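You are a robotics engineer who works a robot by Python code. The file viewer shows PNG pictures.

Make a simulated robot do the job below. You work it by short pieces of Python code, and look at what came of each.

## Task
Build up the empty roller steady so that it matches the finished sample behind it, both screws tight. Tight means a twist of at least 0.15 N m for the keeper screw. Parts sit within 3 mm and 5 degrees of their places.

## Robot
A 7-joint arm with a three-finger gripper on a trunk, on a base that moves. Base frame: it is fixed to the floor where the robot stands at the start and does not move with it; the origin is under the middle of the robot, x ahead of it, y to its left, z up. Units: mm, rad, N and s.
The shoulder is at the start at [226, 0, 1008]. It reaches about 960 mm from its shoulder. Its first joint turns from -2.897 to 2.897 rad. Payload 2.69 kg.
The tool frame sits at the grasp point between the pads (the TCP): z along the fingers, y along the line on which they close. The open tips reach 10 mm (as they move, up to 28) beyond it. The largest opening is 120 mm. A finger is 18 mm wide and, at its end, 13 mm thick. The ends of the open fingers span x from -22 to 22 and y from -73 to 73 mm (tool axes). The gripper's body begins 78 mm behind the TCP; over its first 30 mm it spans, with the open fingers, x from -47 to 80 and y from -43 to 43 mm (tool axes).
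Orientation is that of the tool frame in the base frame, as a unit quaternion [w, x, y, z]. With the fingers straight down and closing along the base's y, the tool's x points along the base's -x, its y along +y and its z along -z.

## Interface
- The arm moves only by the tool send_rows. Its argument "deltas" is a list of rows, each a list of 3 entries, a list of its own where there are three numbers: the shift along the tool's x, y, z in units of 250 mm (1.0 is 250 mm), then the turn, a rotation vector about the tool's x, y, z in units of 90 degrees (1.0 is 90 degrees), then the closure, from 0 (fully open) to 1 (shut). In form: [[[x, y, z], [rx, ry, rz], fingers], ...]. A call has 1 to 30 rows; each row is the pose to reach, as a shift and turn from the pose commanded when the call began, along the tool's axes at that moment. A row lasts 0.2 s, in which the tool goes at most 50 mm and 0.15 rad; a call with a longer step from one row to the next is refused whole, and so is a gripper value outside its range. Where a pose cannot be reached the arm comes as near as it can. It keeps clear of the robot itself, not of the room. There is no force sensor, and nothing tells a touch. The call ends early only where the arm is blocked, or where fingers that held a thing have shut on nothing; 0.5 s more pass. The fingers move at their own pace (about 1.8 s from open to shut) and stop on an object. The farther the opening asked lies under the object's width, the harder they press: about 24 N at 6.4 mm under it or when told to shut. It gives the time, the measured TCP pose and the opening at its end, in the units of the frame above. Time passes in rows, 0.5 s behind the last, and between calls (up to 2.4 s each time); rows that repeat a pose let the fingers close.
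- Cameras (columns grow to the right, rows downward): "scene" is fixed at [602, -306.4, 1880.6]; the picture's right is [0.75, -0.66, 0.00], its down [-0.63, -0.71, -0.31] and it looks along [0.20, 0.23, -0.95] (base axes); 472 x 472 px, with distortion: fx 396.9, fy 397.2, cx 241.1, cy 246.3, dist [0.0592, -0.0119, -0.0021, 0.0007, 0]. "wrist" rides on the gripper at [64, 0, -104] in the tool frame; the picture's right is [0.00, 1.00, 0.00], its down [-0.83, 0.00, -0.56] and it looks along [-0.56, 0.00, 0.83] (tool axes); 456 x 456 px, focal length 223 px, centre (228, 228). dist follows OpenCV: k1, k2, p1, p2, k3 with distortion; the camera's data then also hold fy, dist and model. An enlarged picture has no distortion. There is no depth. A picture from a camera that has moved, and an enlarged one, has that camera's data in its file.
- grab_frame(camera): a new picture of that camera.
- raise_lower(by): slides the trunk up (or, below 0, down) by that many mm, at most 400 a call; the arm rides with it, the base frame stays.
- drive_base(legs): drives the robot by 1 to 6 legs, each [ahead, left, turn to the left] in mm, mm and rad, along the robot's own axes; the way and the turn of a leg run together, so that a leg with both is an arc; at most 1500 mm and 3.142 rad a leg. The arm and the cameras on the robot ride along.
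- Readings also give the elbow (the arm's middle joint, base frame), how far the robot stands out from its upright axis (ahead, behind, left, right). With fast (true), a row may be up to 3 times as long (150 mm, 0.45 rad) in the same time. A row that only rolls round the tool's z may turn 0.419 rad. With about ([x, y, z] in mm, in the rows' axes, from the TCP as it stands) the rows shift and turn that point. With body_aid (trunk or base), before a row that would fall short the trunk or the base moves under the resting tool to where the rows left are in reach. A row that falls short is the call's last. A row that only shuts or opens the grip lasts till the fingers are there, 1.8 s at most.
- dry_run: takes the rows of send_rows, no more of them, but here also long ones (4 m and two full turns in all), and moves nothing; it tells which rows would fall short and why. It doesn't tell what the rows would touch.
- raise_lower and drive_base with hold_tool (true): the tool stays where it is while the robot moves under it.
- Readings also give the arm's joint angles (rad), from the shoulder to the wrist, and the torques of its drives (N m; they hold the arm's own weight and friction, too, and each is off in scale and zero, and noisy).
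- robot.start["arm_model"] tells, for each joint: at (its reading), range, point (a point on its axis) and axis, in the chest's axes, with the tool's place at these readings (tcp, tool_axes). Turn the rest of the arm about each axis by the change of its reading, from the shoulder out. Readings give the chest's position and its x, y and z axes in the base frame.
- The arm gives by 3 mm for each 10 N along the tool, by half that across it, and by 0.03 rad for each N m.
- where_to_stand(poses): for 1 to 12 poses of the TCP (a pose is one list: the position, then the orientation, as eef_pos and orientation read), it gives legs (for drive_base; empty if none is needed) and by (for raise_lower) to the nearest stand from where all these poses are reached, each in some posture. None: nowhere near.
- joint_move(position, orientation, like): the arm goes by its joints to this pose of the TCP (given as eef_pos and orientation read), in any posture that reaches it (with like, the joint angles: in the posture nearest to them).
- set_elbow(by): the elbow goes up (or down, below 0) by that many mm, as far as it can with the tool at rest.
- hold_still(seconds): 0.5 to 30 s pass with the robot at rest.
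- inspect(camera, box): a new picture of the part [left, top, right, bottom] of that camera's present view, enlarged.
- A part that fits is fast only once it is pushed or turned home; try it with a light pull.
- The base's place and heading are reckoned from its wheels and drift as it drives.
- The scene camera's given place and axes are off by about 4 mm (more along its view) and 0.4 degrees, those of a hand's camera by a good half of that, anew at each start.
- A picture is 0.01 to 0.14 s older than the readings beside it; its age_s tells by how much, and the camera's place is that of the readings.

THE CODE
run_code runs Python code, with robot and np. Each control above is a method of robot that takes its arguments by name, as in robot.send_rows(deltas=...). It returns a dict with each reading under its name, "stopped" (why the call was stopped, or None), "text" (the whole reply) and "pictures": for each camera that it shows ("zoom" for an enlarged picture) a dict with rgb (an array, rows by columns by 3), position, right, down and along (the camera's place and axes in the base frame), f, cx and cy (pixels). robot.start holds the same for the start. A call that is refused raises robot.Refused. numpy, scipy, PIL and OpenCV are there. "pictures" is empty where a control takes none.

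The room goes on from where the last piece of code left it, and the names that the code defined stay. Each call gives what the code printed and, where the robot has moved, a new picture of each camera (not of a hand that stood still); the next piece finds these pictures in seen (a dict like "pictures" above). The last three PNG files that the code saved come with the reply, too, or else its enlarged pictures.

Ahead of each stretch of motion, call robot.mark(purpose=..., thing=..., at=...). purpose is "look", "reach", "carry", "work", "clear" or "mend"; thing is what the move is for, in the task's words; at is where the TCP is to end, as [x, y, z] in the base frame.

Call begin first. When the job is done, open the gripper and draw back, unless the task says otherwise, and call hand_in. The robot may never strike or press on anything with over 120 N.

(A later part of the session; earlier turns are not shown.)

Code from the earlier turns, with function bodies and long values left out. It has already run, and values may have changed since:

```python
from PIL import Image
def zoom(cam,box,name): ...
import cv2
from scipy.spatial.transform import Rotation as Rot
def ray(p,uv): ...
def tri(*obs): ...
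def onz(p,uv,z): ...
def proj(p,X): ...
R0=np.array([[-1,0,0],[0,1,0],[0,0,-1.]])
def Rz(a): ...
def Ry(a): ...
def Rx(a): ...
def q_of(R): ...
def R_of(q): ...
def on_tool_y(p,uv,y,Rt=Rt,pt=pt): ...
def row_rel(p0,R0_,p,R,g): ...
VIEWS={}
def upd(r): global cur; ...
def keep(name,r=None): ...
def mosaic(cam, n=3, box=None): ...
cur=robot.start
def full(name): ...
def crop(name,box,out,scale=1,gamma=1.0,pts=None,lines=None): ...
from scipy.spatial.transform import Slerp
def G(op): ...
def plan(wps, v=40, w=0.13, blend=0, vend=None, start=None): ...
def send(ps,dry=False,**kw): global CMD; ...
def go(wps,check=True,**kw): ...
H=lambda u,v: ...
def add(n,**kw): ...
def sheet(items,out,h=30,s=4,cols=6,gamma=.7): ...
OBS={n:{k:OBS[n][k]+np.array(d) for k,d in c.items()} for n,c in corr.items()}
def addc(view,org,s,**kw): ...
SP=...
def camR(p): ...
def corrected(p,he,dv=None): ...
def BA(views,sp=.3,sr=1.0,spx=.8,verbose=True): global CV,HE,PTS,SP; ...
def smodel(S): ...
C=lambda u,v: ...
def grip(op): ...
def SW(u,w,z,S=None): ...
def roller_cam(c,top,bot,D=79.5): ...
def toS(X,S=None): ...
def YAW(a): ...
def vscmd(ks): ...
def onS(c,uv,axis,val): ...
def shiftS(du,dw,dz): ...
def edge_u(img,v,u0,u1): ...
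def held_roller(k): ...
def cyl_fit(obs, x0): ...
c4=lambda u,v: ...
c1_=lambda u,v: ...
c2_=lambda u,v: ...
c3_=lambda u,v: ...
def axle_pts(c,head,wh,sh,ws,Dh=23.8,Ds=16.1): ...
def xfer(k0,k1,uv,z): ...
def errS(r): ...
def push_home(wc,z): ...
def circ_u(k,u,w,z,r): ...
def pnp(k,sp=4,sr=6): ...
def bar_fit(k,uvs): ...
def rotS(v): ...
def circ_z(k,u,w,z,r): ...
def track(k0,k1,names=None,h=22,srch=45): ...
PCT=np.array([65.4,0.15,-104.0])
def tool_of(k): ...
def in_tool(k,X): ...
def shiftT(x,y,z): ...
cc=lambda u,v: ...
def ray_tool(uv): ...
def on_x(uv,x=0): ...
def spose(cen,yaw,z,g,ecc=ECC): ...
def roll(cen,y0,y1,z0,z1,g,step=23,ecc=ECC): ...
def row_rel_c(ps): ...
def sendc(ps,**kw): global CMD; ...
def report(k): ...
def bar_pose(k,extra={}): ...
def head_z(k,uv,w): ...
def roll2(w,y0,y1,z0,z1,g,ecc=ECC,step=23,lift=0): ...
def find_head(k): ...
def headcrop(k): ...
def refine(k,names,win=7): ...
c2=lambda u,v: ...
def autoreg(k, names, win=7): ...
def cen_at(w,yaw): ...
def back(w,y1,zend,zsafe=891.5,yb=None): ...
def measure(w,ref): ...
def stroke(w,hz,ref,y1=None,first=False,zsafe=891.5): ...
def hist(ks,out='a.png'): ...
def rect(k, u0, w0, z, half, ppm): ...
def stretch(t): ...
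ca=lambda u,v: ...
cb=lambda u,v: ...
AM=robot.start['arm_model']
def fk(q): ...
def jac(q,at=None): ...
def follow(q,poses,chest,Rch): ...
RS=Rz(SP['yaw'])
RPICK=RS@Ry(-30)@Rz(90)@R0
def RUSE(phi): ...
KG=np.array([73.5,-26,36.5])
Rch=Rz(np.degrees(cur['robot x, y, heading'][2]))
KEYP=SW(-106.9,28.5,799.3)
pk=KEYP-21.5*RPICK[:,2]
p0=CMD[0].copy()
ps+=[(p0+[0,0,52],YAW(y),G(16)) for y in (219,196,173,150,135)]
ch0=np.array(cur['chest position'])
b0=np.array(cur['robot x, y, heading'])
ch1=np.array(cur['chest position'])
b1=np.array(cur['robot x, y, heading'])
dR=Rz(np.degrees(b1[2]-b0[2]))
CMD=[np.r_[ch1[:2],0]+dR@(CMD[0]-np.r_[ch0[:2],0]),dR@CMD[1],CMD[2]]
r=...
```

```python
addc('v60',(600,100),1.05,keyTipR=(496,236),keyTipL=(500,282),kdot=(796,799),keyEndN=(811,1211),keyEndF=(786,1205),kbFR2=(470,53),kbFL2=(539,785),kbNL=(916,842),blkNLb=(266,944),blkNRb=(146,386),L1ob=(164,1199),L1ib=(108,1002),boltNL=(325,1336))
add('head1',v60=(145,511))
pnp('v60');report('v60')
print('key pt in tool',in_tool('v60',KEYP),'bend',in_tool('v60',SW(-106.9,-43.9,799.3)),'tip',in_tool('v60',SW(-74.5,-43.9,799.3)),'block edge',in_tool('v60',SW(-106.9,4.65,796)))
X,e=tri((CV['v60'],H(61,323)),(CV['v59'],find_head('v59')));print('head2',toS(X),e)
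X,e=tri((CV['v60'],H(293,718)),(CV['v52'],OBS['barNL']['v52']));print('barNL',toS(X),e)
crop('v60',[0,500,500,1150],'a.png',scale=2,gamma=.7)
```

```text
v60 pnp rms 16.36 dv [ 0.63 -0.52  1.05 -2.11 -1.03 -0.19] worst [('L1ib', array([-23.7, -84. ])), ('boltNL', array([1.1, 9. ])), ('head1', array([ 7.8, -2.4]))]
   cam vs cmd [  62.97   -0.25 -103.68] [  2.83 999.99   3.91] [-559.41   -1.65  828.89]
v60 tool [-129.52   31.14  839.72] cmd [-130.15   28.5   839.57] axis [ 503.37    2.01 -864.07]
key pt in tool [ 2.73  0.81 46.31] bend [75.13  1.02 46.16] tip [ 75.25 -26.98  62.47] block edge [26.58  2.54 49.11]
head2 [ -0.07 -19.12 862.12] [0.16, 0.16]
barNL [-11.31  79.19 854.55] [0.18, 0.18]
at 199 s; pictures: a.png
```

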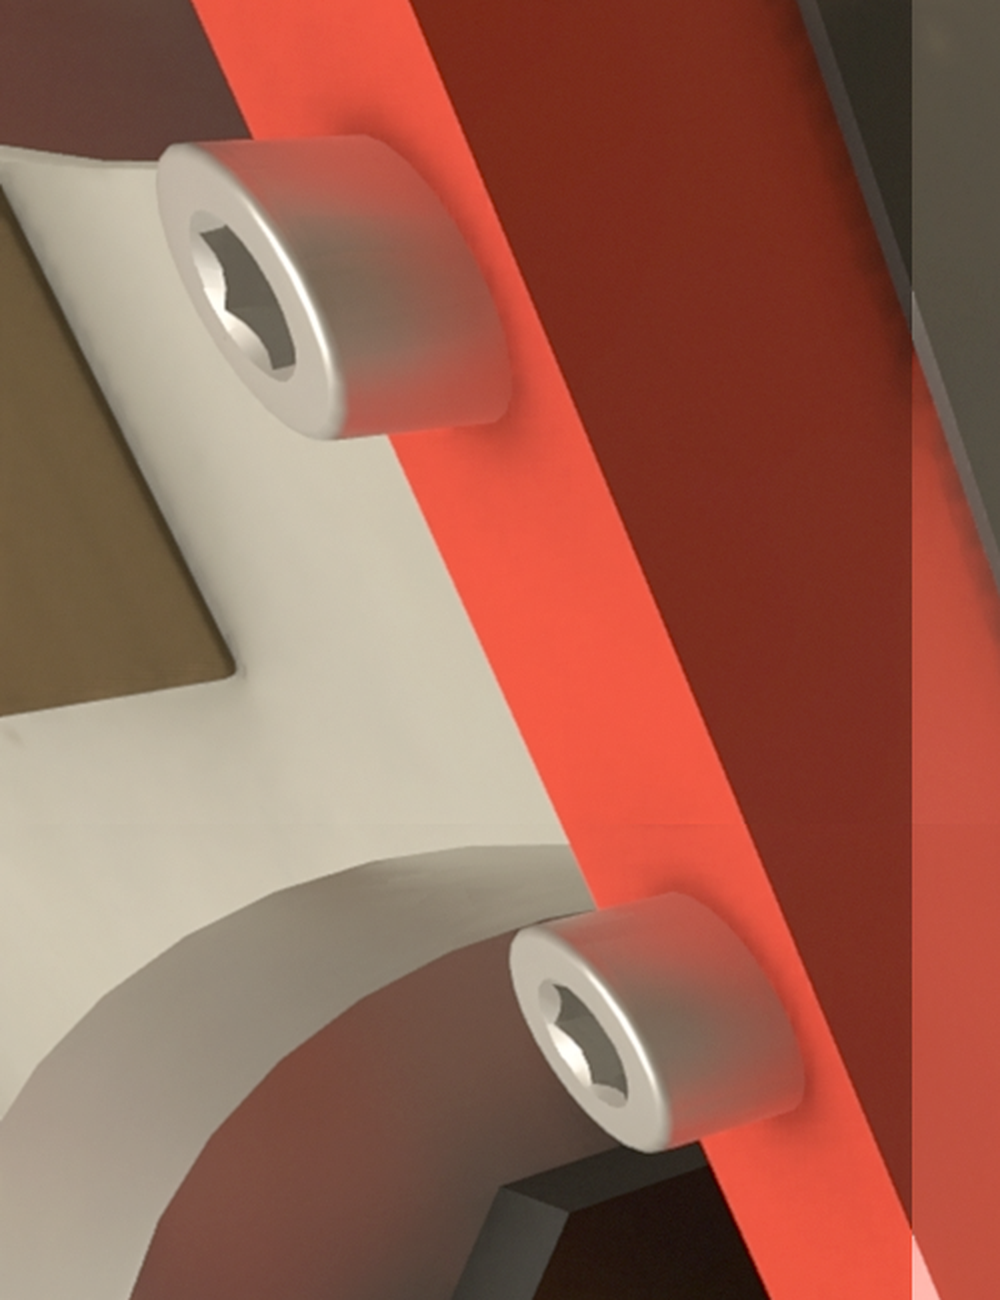

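```python
OBS['L1ib'].pop('v60');OBS['boltNL'].pop('v60');OBS['head1'].pop('v60');pnp('v60')
H1,e=tri((CV['v60'],(291.5,1022.5)),(CV['v53'],OBS['head1']['v53']),(CV['v45'],(1290+430/5,1110+586/5)));print('head1',toS(H1),e)
H2,e=tri((CV['v60'],(121.5,648)),(CV['v59'],find_head('v59')));print('head2',toS(H2),e)
PTS['head1']=H1;PTS['head2']=H2
pKey=shiftT(1.8,.8,24.7)
ps=plan([(shiftT(1.8,.8,10),CMD[1],G(16),9),(pKey,CMD[1],G(16),7)])
r=send(ps)
full('v61');crop('v61',[600,100,1800,1500],'a.png',scale=1,gamma=.6)
```

```text
v60 pnp rms 0.83 dv [ 0.66 -0.45  0.95 -2.07 -0.97 -0.68] worst [('kbNL', array([-2.,  0.])), ('keyEndN', array([1.4, 0.9])), ('keyEndF', array([-1.1, -0.5]))]
   cam vs cmd [  62.97   -0.22 -103.8 ] [  3.28 999.99   4.13] [-559.38   -1.59  828.91]
head1 [  0.05  19.04 862.47] [0.05, 0.1, 0.13]
head2 [ -0.07 -18.94 862.36] [0.11, 0.11]
t 200.7 stopped None pos [715.6, -118.5, 816.6] ypr [ 84.63  -0.02 -30.12] open 16.1
  q [-0.829, 1.656, 1.581, 2.19, 2.019, 1.375, 0.227] tau [-0.32, 15.32, -8.88, -0.59, 0.85, -0.34, 0.2] elbow [491.7, 237.0, 1037.3] base [-5.0, 4.4, -0.014] chest [120.1, -1.1, 1007.8]
  err pos [ 0.51  2.64 -1.18] rot(mrad, base) [ 0.11 -2.08 -0.67] rows 5
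at 201 s; pictures: scene, wrist, a.png
```

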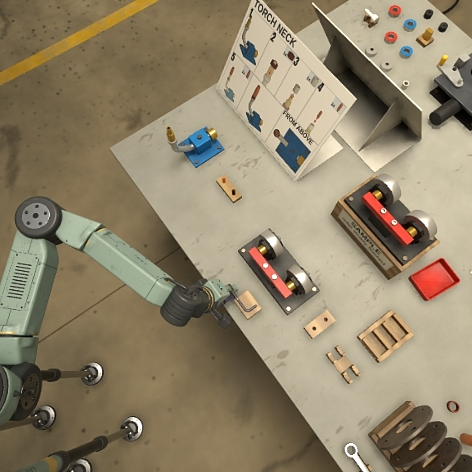

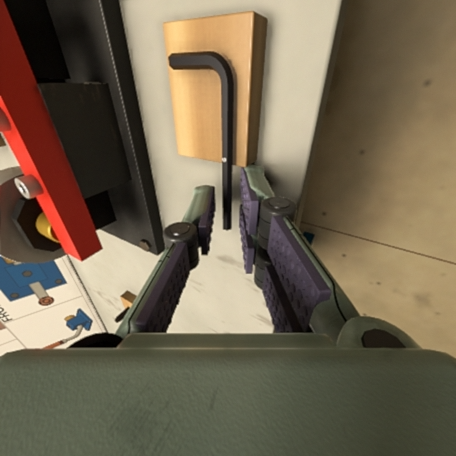

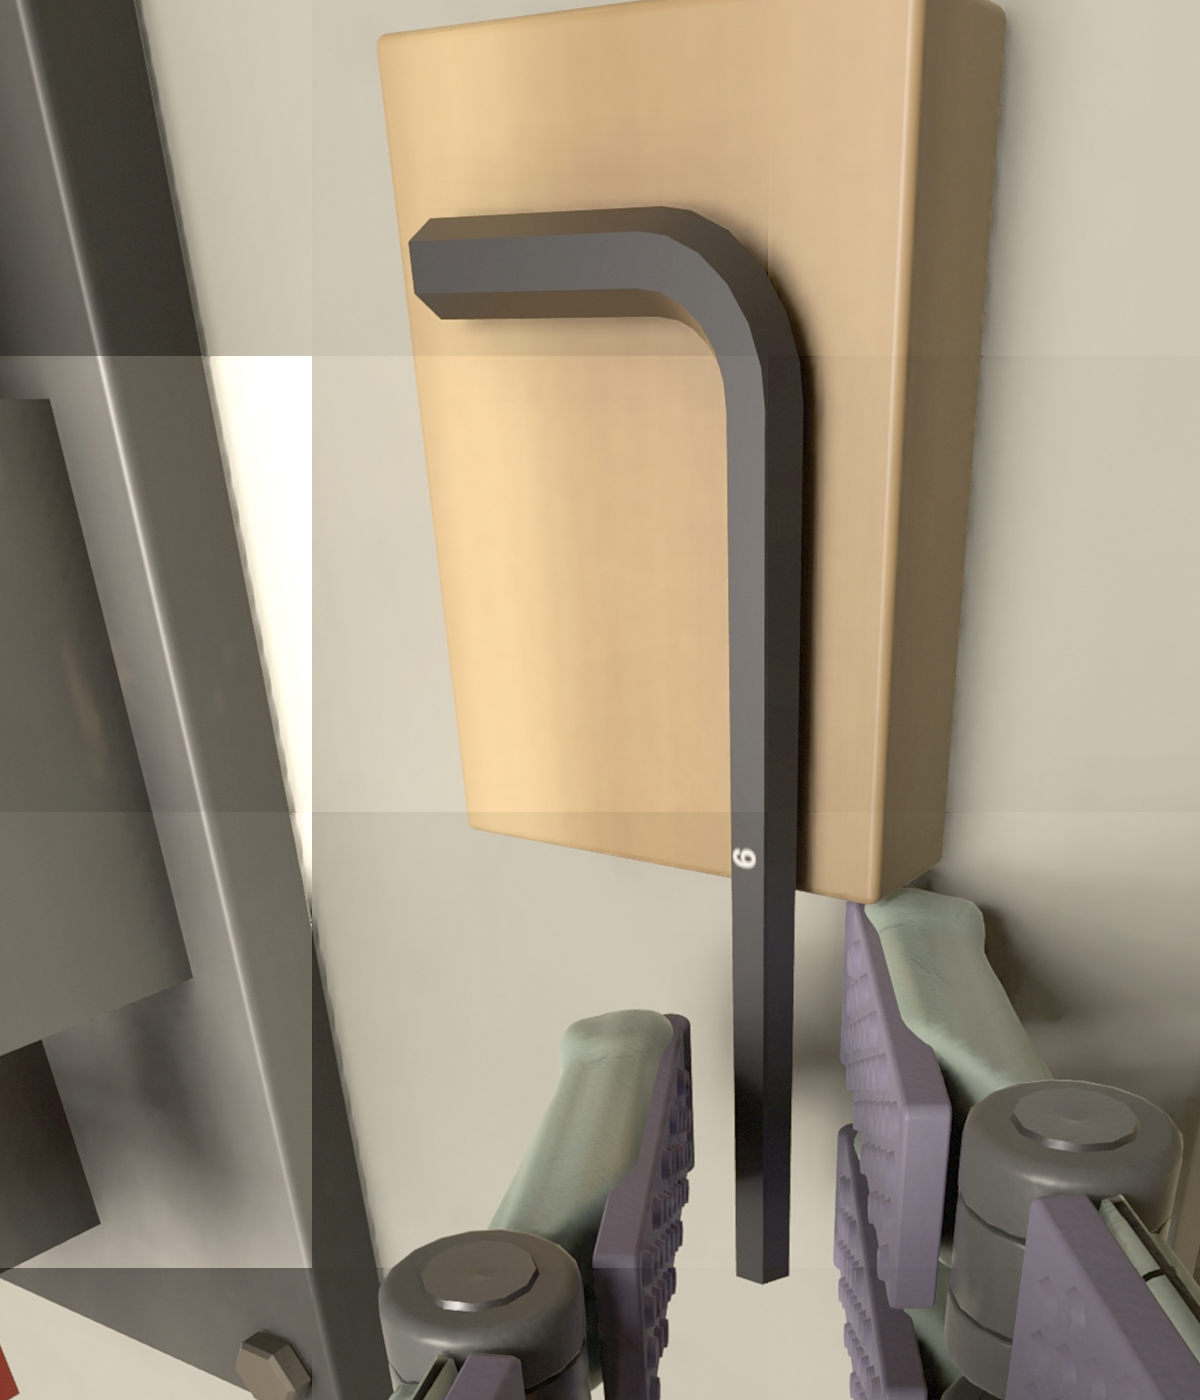

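```python
addc('v61',(600,100),1,keyTipR=(408.5,242),keyTipL=(414,293),kdot=(744,858),keyEndN=(764,1283),keyEndF=(736,1275),kbFR2=(379,37),kbFL2=(471,826),kbNL=(875,902),blkNLb=(192,977),blkNRb=(49,399),L1ob=(101,1223))
pnp('v61');report('v61')
print('key pt in tool',in_tool('v61',KEYP),'bend',in_tool('v61',SW(-106.9,-43.9,799.3)),'tip',in_tool('v61',SW(-74.5,-43.9,799.3)),'block edge',in_tool('v61',SW(-106.9,4.65,796)))
r=grip(0)
full('v62');crop('v62',[600,100,1800,1500],'a.png',scale=1,gamma=.6)
```

```text
v61 pnp rms 0.71 dv [-0.07  0.42 -0.81 -2.36 -2.49  1.21] worst [('keyTipR', array([ 0.7, -1.5])), ('kbNL', array([-1.4,  0.4])), ('blkNRb', array([-1.3, -0.5]))]
   cam vs cmd [  64.03   -0.11 -104.03] [  2.71 999.99   3.12] [-559.93   -1.06  828.54]
v61 tool [-118.24   28.34  818.16] cmd [-118.49   26.7   817.78] axis [ 502.69    2.63 -864.46]
key pt in tool [-0.1  -0.33 22.  ] bend [72.3  -0.13 21.81] tip [ 72.42 -28.14  38.1 ] block edge [23.76  1.4  24.79]
t 201.4 stopped None pos [715.7, -118.5, 816.6] ypr [ 84.63  -0.02 -30.12] open 5.6
  q [-0.829, 1.656, 1.581, 2.19, 2.021, 1.375, 0.227] tau [0.06, 15.85, -9.11, -0.97, 0.73, -0.26, 0.16] elbow [491.7, 237.0, 1037.3] base [-5.0, 4.4, -0.014] chest [120.1, -1.1, 1007.8]
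  err pos [ 0.61  2.64 -1.18] rot(mrad, base) [ 0.11 -2.08 -0.67] rows 1
at 201 s; pictures: scene, wrist, a.png
```

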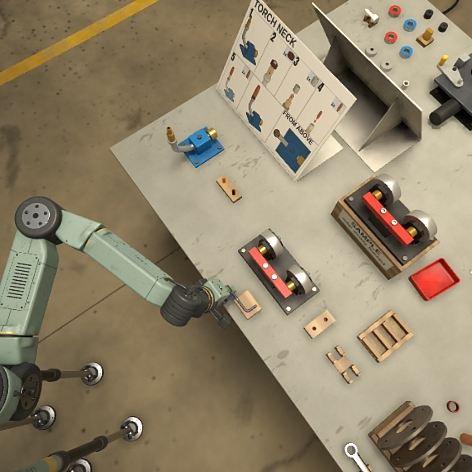

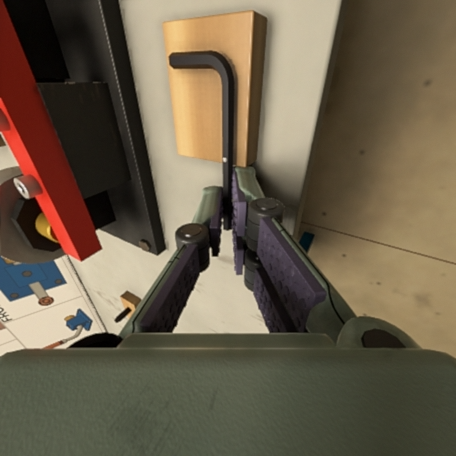

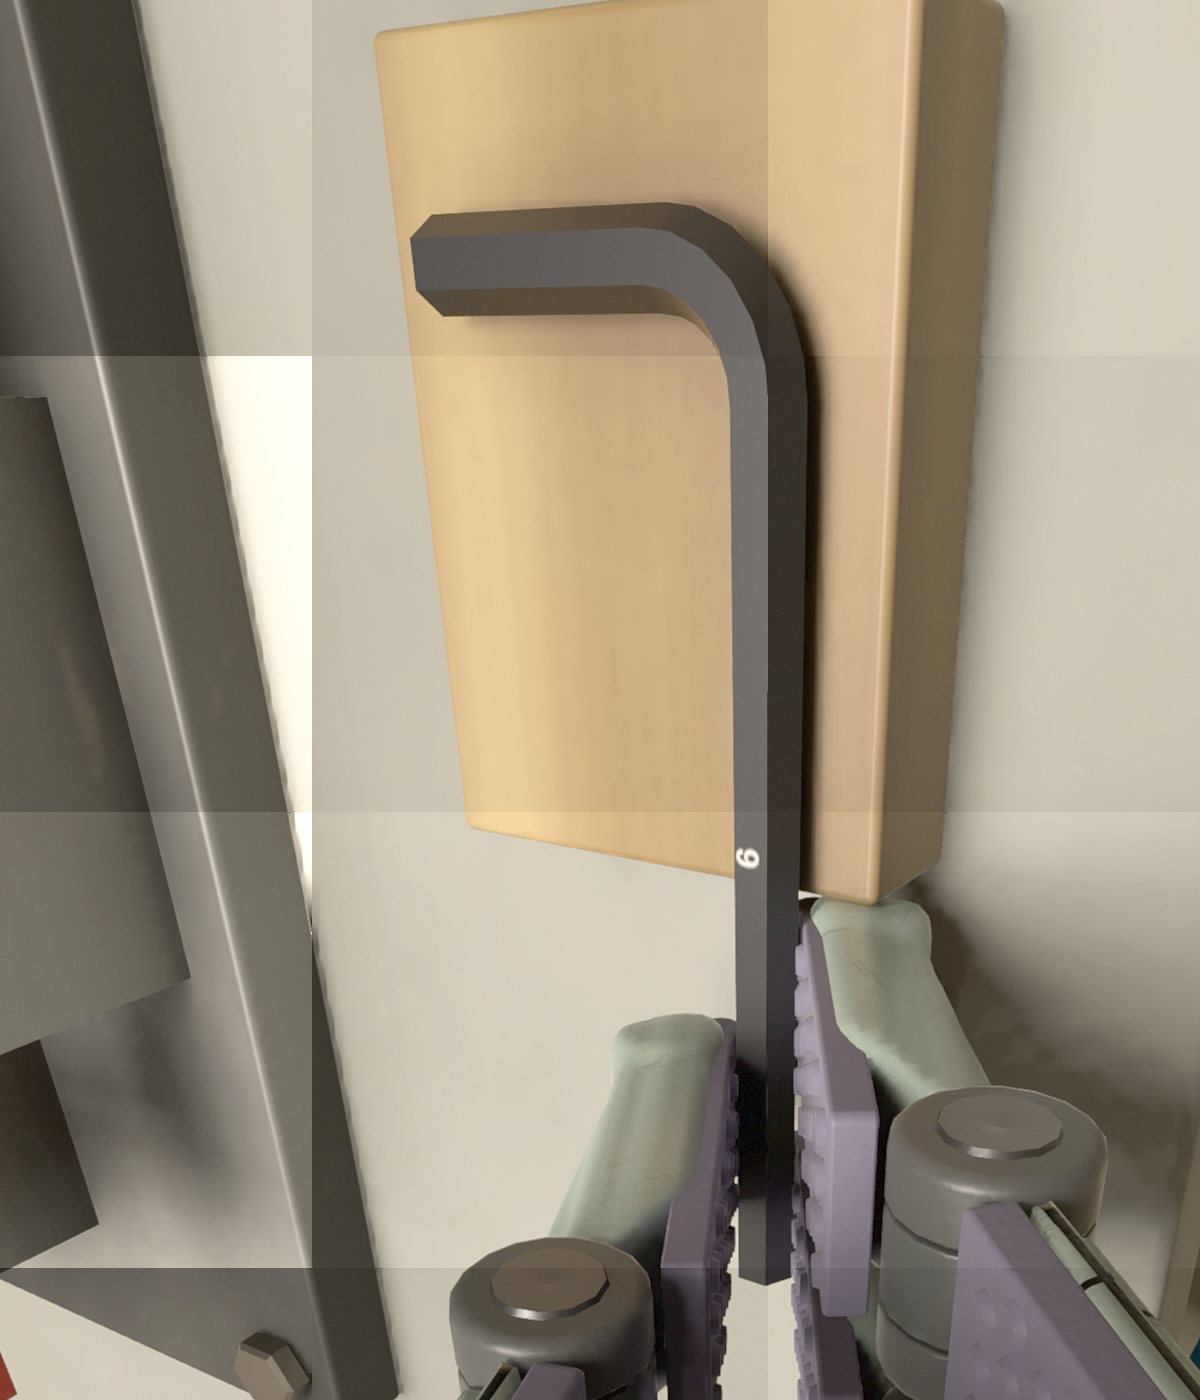

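```python
KG=np.array([72.7,-27.8,38.0])
OFF=np.array([.4,1.8,.3])   # true minus commanded, in the steady's axes
def kpose(w,phi,ztip,du=0,dw=0):
    R=RUSE(phi);return (SW(du-OFF[0],w+dw-OFF[1],ztip-OFF[2])-R@KG,R,G(0))
e=kpose(-18.95,251,867.5);e2=kpose(-18.95,251,895)
mid=Slerp([0,1],Rot.from_matrix([CMD[1],e[1]]))
wps=[(CMD[0]+[0,0,30],CMD[1],G(0),14),(SW(-125,0,930),mid(.25).as_matrix(),G(0)),(e2[0]+[-15,0,8],mid(.93).as_matrix(),G(0)),e2,e+(10,)]
ps=plan(wps,blend=20,w=.145)
for p,R,g in ps: print(toS(p+R@KG).round(),toS(p+R@PCT).round(),toS(p).round())
print(robot.dry_run(deltas=row_rel_c(ps[:30]))['text'],len(ps))
```

```text
[-75. -46. 806.] [-171.  -39.  915.] [-118.   27.  825.]
[-75. -46. 819.] [-171.  -39.  928.] [-119.   27.  838.]
[-74. -48. 836.] [-169.  -40.  945.] [-119.   24.  853.]
[-68. -49. 857.] [-162.  -39.  967.] [-120.   20.  868.]
[-63. -49. 879.] [-156.  -38.  989.] [-121.   15.  884.]
[-58. -48. 900.] [-151.  -36. 1011.] [-123.   10.  900.]
[-54. -47. 920.] [-146.  -32. 1031.] [-124.    4.  916.]
[-47. -46. 934.] [-138.  -30. 1045.] [-121.   -3.  927.]
[-40. -43. 940.] [-131.  -24. 1051.] [-118.   -8.  930.]
[-33. -39. 944.] [-124.  -19. 1055.] [-115.  -13.  932.]
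[-26. -36. 946.] [-118.  -14. 1056.] [-110.  -19.  934.]
[-20. -32. 947.] [-112.   -8. 1056.] [-105.  -25.  935.]
[-14. -28. 947.] [-107.   -3. 1055.] [-100.  -31.  936.]
[-10. -25. 946.] [-104.    2. 1053.] [-95. -37. 937.]
[ -7. -22. 944.] [-101.    6. 1050.] [-90. -43. 938.]
[ -4. -19. 941.] [-100.   10. 1046.] [-86. -49. 939.]
[ -3. -17. 938.] [-100.   12. 1041.] [-81. -55. 940.]
[ -2. -16. 934.] [-100.   14. 1036.] [-76. -61. 941.]
[ -2. -17. 929.] [-102.   14. 1030.] [-71. -67. 942.]
[ -3. -17. 923.] [-104.   13. 1023.] [-66. -73. 944.]
[ -5. -18. 917.] [-107.   12. 1015.] [-62. -77. 944.]
[ -6. -20. 910.] [-110.   10. 1007.] [-57. -81. 944.]
[ -2. -21. 899.] [-107.    8.  994.] [-46. -84. 939.]
[ -1. -21. 888.] [-106.    8.  983.] [-43. -83. 931.]
[ -0. -21. 879.] [-106.    8.  974.] [-42. -83. 922.]
[ -0. -21. 871.] [-106.    8.  966.] [-42. -83. 914.]
[ -0. -21. 867.] [-106.    8.  962.] [-42. -83. 910.]
every row is in reach 27
at 201 s; pictures: scene, wrist
```

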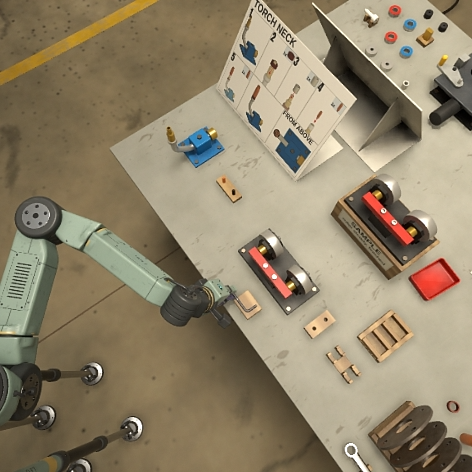

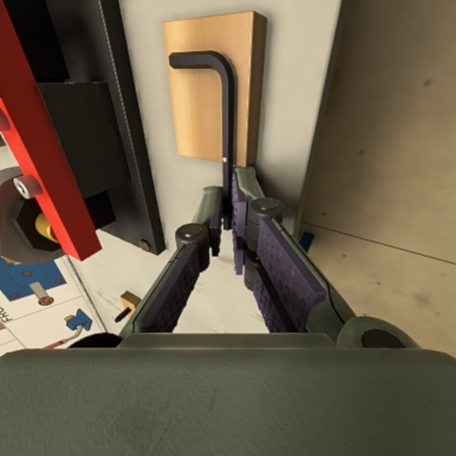

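```python
import inspect as _i
print(len(ps))
for p in ps[::3]+[ps[-1]]:
    print(np.round(toS(p[0]),1), np.round(toS(p[0]+p[1]@KG),1), p[2])
print(CMD)
```

```text
27
[-118.5   26.7  824.6] [-75.4 -46.  805.6] 1.0
[-120.1   20.   868.4] [-68.3 -48.5 857.4] 1.0
[-123.7    4.3  915.8] [-54.  -47.  919.8] 1.0
[-114.6  -12.9  932.3] [-32.9 -39.  944.1] 1.0
[-100.2  -30.9  935.8] [-14.3 -28.4 946.9] 1.0
[-85.6 -49.  939.1] [ -4.3 -19.3 941.2] 1.0
[-71.1 -67.1 942.5] [ -2.2 -16.5 928.8] 1.0
[-57.1 -81.4 944. ] [ -6.2 -19.9 910.4] 1.0
[-42.  -83.3 921.9] [ -0.4 -20.8 878.8] 1.0
[-42.  -83.3 910.3] [ -0.4 -20.8 867.2] 1.0
[array([ 715.09, -121.14,  817.78]), array([[-0.09, -0.86,  0.5 ],
       [-1.  ,  0.08, -0.05],
       [-0.  , -0.5 , -0.87]]), 1.0]
at 201 s; pictures: none, as the robot has not moved
```

```python
robot.mark(purpose='carry',thing='hex key',at=[float(x) for x in ps[-1][0]])
r=sendc(ps)
print(r['text'])
full('v63')
Image.fromarray(VIEWS['v63']['rgb']).resize((1368,1140),Image.LANCZOS).save('a.png')
```

```text
t 207.1 stopped None pos [781.0, -235.8, 910.6] ypr [-114.66   -0.03   60.3 ] open 6.4
  q [-0.583, 1.045, 1.187, 2.145, 2.665, 1.419, -2.332] tau [-0.18, 16.4, -8.05, 3.5, 1.03, -1.16, 0.23] elbow [507.2, 144.4, 839.1] base [-5.0, 4.4, -0.014] chest [120.2, -1.1, 1007.9]
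  errS [-0.18  1.96  0.32] rot(mrad, base) [-2.62 -4.53 -5.73] rows 27
time: 207.1
eef_pos: [781.0, -235.8, 910.6]
orientation: [0.423, 0.728, 0.467, 0.271]
opening: 6.4
joint angles: [-0.583, 1.045, 1.187, 2.145, 2.665, 1.419, -2.332]
joint torques: [-0.18, 16.4, -8.05, 3.5, 1.03, -1.16, 0.23]
elbow: [507.2, 144.4, 839.1]
joints allow a turn about the tool's z of: [6.283, -1.047]
trunk travel left (down, up): [-585.0, 28.0]
robot x, y, heading: [-5.0, 4.4, -0.014]
stands out: [828.0, 306.0, 306.0, 306.0]
chest position: [120.2, -1.1, 1007.9]
chest axes: [[0.9999, -0.0117, 0.0], [0.0117, 0.9999, 0.0], [0.0, 0.0, 1.0]]
at 207 s; pictures: scene, wrist, a.png
```

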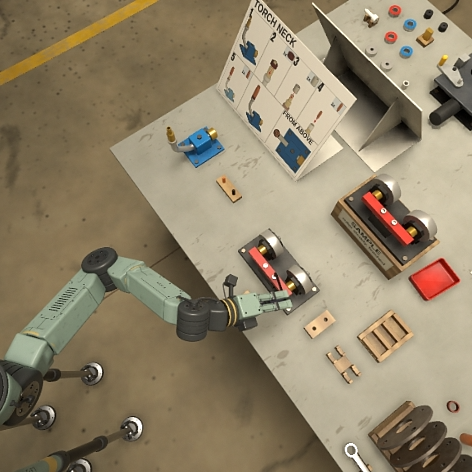

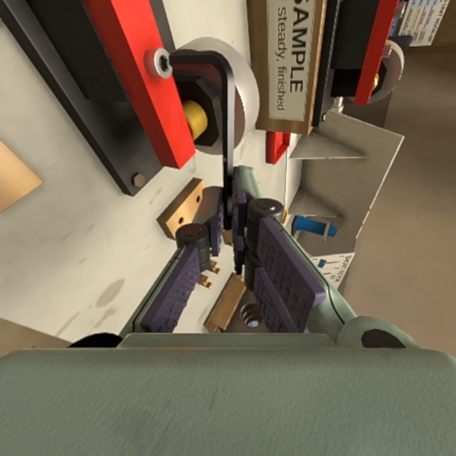

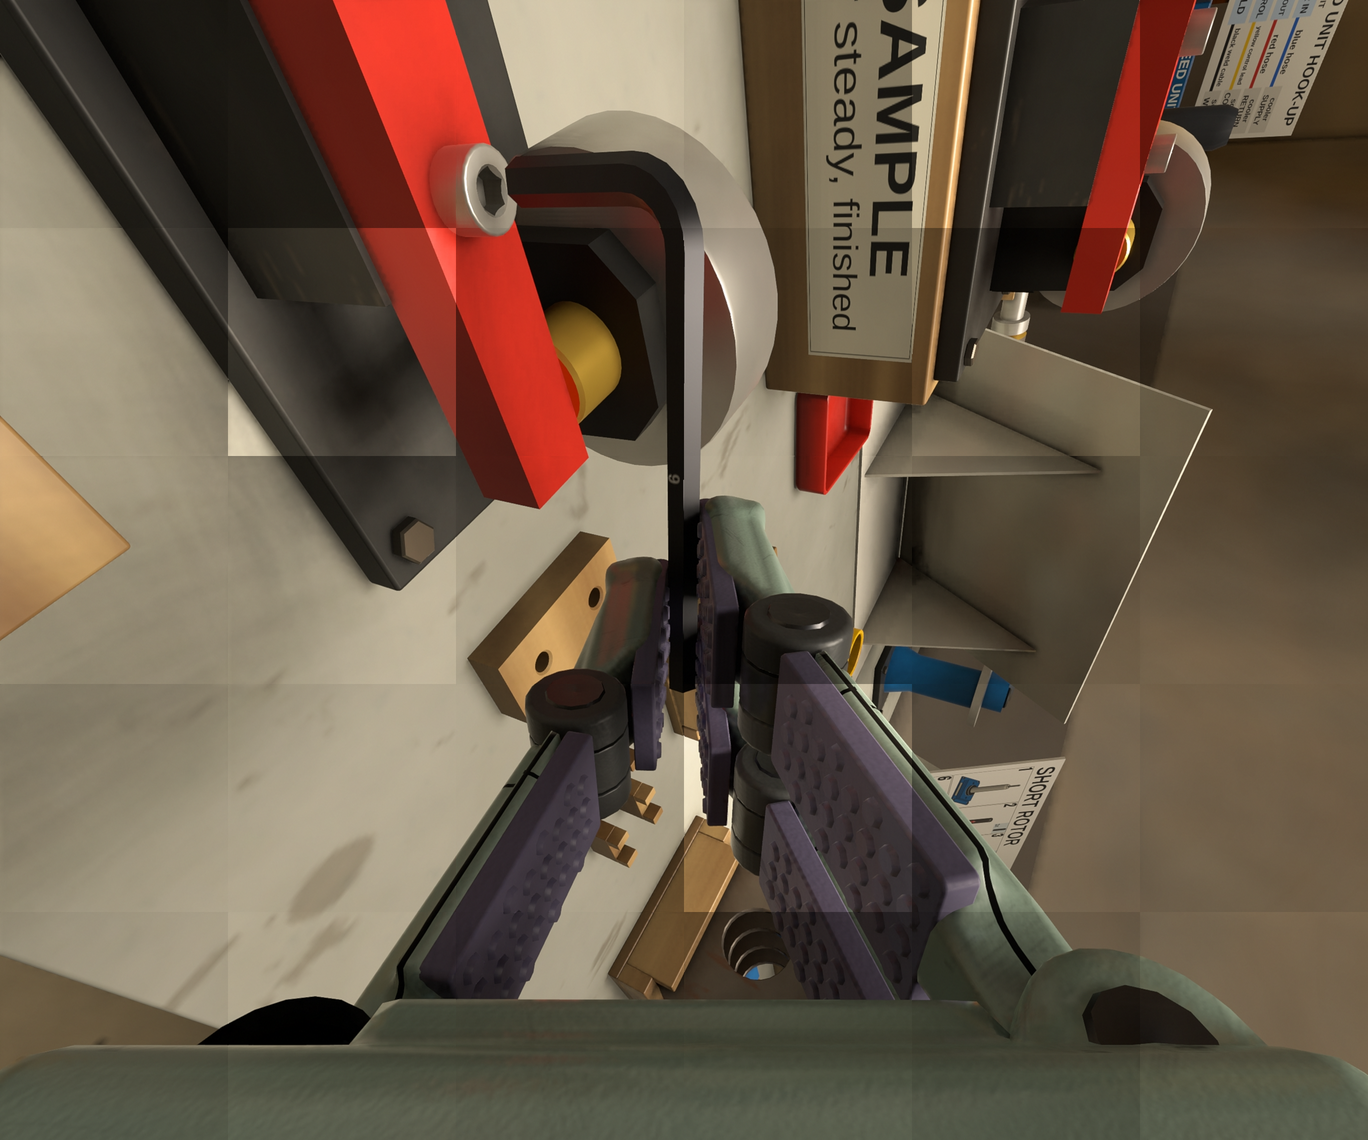

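```python
crop('v63',[820,220,1460,620],'a.png',2,0.6)
crop('v62',[820,220,1460,620],'b.png',2,0.6)
print({k:np.round(toS(v),1) for k,v in PTS.items()})
CV['v63']=corrected(VIEWS['v63'],HE,np.zeros(6))
for n in PTS:
    uv=proj(CV['v63'],PTS[n])
    if 0<uv[0]<2736 and 0<uv[1]<2280: print(n,uv/2)
```

```text
{'blkNLt': array([-12. ,  33.9, 836.4]), 'blkNLb': array([-12. ,  33.9, 794.8]), 'blkFLt': array([ 12. ,  33.9, 836.4]), 'blkFLb': array([ 12. ,  33.9, 794.8]), 'holeL': array([ -0. ,  19. , 836.4]), 'boltNL': array([-10.7, 102.9, 799. ]), 'boltFL': array([ 80.2, 102.9, 799. ]), 'L1h': array([ 29.9,  61.9, 846.8]), 'L1ob': array([ 29.9,  87.7, 794.8]), 'L1os': array([ 29.9,  85.8, 856.4]), 'L1ot': array([ 29.9,  74.9, 866.3]), 'L1ib': array([ 29.9,  36. , 794.8]), 'L1is': array([ 29.9,  38. , 856.4]), 'L1it': array([ 29.9,  48.9, 866.3]), 'L2h': array([ 38.9,  61.9, 846.8]), 'L2ob': array([ 38.9,  87.7, 794.8]), 'L2os': array([ 38.9,  85.8, 856.4]), 'L2ot': array([ 38.9,  74.9, 866.3]), 'L2ib': array([ 38.9,  36. , 794.8]), 'L2is': array([ 38.9,  38. , 856.4]), 'L2it': array([ 38.9,  48.9, 866.3]), 'L3h': array([ 65.4,  61.9, 846.8]), 'L3ob': array([ 65.4,  87.7, 794.8]), 'L3os': array([ 65.4,  85.8, 856.4]), 'L3ot': array([ 65.4,  74.9, 866.3]), 'L3ib': array([ 65.4,  36. , 794.8]), 'L3is': array([ 65.4,  38. , 856.4]), 'L3it': array([ 65.4,  48.9, 866.3]), 'L4h': array([ 74.5,  61.9, 846.8]), 'L4ob': array([ 74.5,  87.7, 794.8]), 'L4os': array([ 74.5,  85.8, 856.4]), 'L4ot': array([ 74.5,  74.9, 866.3]), 'L4ib': array([ 74.5,  36. , 794.8]), 'L4is': array([ 74.5,  38. , 856.4]), 'L4it': array([ 74.5,  48.9, 866.3]), 'blkNRt': array([-12. , -33.9, 836.4]), 'blkNRb': array([-12. , -33.9, 794.8]), 'blkFRt': array([ 12. , -33.9, 836.4]), 'blkFRb': array([ 12. , -33.9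, 794.8]), 'holeR': array([  0. , -19. , 836.4]), 'boltNR': array([ -10.7, -102.9,  799. ]), 'boltFR': array([  80.2, -102.9,  799. ]), 'R1h': array([ 29.9, -61.9, 846.8]), 'R1ob': array([ 29.9, -87.7, 794.8]), 'R1os': array([ 29.9, -85.8, 856.4]), 'R1ot': array([ 29.9, -74.9, 866.3]), 'R1ib': array([ 29.9, -36. , 794.8]), 'R1is': array([ 29.9, -38. , 856.4]), 'R1it': array([ 29.9, -48.9, 866.3]), 'R2h': array([ 38.9, -61.9, 846.8]), 'R2ob': array([ 38.9, -87.7, 794.8]), 'R2os': array([ 38.9, -85.8, 856.4]), 'R2ot': array([ 38.9, -74.9, 866.3]), 'R2ib': array([ 38.9, -36. , 794.8]), 'R2is': array([ 38.9, -38. , 856.4]), 'R2it': array([ 38.9, -48.9, 866.3]), 'R3h': array([ 65.4, -61.9, 846.8]), 'R3ob': array([ 65.4, -87.7, 794.8]), 'R3os': array([ 65.4, -85.8, 856.4]), 'R3ot': array([ 65.4, -74.9, 866.3]), 'R3ib': array([ 65.4, -36. , 794.8]), 'R3is': array([ 65.4, -38. , 856.4]), 'R3it': array([ 65.4, -48.9, 866.3]), 'R4h': array([ 74.5, -61.9, 846.8]), 'R4ob': array([ 74.5, -87.7, 794.8]), 'R4os': array([ 74.5, -85.8, 856.4]), 'R4ot': array([ 74.5, -74.9, 866.3]), 'R4ib': array([ 74.5, -36. , 794.8]), 'R4is': array([ 74.5, -38. , 856.4]), 'R4it': array([ 74.5, -48.9, 866.3]), 'keydot': array([-106.8,    0.3,  802.6]), 'screw1': array([  12.1, -184.8,  814. ]), 'sbNR': array([  -7.6, -202.6,  795.7]), 'sbFL': array([  72.1, -166.8,  796.6]), 'sbFR': array([  72.1, -202.7,  796.2]), 'kbFR': array([-67.7, -59.6, 796. ]), 'kbFL': array([-67.8,   5. , 795.4]), 'A_hl': array([   0.2, -258.3,  805.9]), 'A_tl': array([  30.1, -258.1,  806.1]), 'B_hl': array([   0. , -318.1,  806.1]), 'B_tl': array([  30. , -318.1,  806.1]), 'A_tr': array([  30.1, -281.2,  806.2]), 'A_hr': array([   0.1, -281.1,  806.3]), 'B_tr': array([  30. , -341.1,  806.2]), 'B_hr': array([   0. , -341. ,  806.1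]), 'sbNL': array([  -7.2, -167.1,  795.7]), 'screw2': array([  52.1, -184.8,  814.4]), 'head1': array([  0.1,  19. , 862.5]), 'keyEndN': array([-108.7,   47.5,  802.1]), 'keyEndF': array([-105.2,   47.3,  802.6]), 'keyTipR': array([-74.5, -45.7, 802.2]), 'keyTipL': array([-74.5, -42.1, 802.3]), 'kdot': array([-106.7,    0.3,  802.5]), 'kbNL': array([-117. ,    4.6,  796.1]), 'kbNR': array([-117.1,  -59.7,  795.4]), 'kbFL2': array([-68. ,   4.6, 796.2]), 'kbFR2': array([-68. , -59.5, 795.7]), 'head2': array([ -0.1, -18.9, 862.4])}
blkNRt [372.6 301.7]
blkNRb [245.44 293.36]
blkFRt [451.33 251.7 ]
blkFRb [325.16 249.35]
holeR [376.18 188.7 ]
boltNR [410.53 539.74]
boltFR [578.15 384.95]
R1h [574.68 347.22]
R1ob [465.53 418.36]
R1os [627.6  437.96]
R1ot [650.37 404.18]
R1ib [382.04 230.  ]
R1is [578.18 240.14]
R1it [627.27 295.26]
R2h [593.88 330.55]
R2ob [483.31 403.41]
R2os [644.07 420.4 ]
R2ot [667.43 386.24]
R2ib [405.96 216.48]
R2is [600.09 224.18]
R2it [647.17 278.15]
R3h [645.07 286.08]
R3ob [531.62 362.79]
R3os [688.32 373.23]
R3ot [712.97 338.33]
R3ib [469.84 180.4 ]
R3is [657.72 182.22]
R3it [699.67 233.04]
R4h [660.94 272.3 ]
R4ob [546.86 349.98]
R4os [702.12 358.51]
R4ot [727.09 323.47]
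R4ib [489.64 169.21]
R4is [675.33 169.39]
R4it [715.76 219.21]
screw1 [572.49 673.24]
sbNR [523.6  722.57]
sbFL [604.93 536.13]
sbFR [623.46 595.96]
kbFR [118.11 543.31]
A_hl [589.48 784.06]
A_tl [622.12 736.13]
B_hl [619.07 840.09]
B_tl [646.46 795.63]
A_tr [632.42 760.88]
A_hr [602.15 807.44]
B_tr [654.42 814.95]
B_hr [628.59 858.02]
sbNL [491.51 666.93]
screw2 [624.83 606.17]
keyTipR [ 41.16 513.38]
keyTipL [ 23.6  497.36]
kbFR2 [115.81 543.55]
head2 [478.48 184.95]
at 207 s; pictures: a.png, b.png
```

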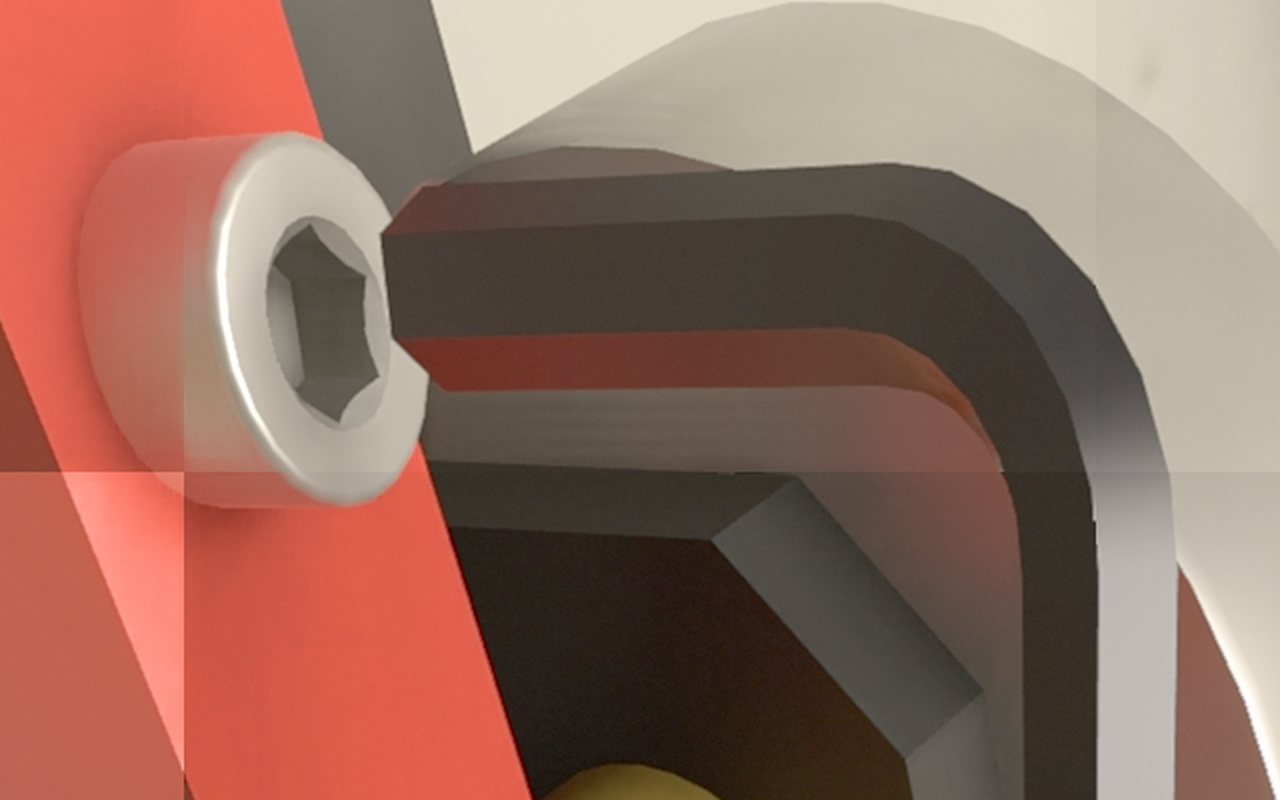

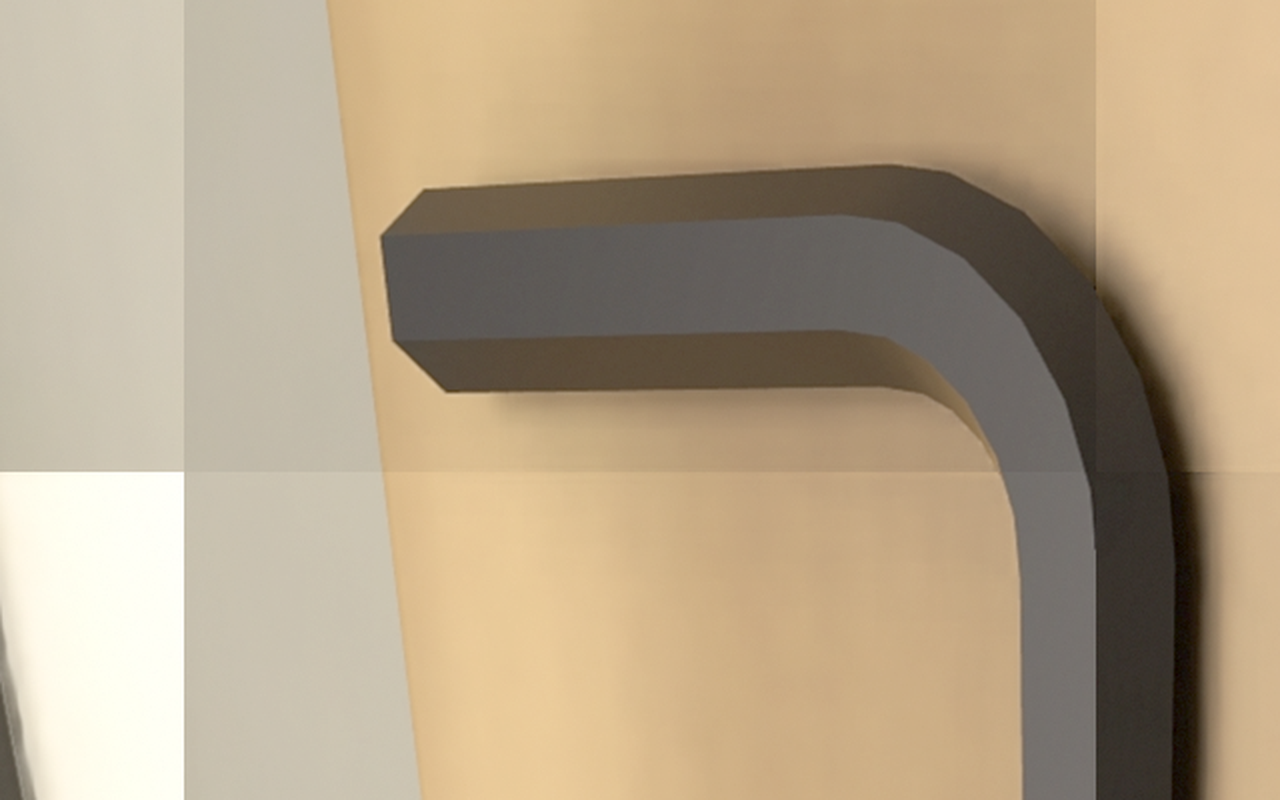

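```python
crop('v63',[1000,420,1400,920],'a.png',2.4,0.45)
crop('v63',[440,500,1000,1220],'b.png',1.8,0.5)
crop('v63',[900,1030,1300,1480],'c.png',2.6,0.7)
```

```text
at 207 s; pictures: a.png, b.png, c.png
```

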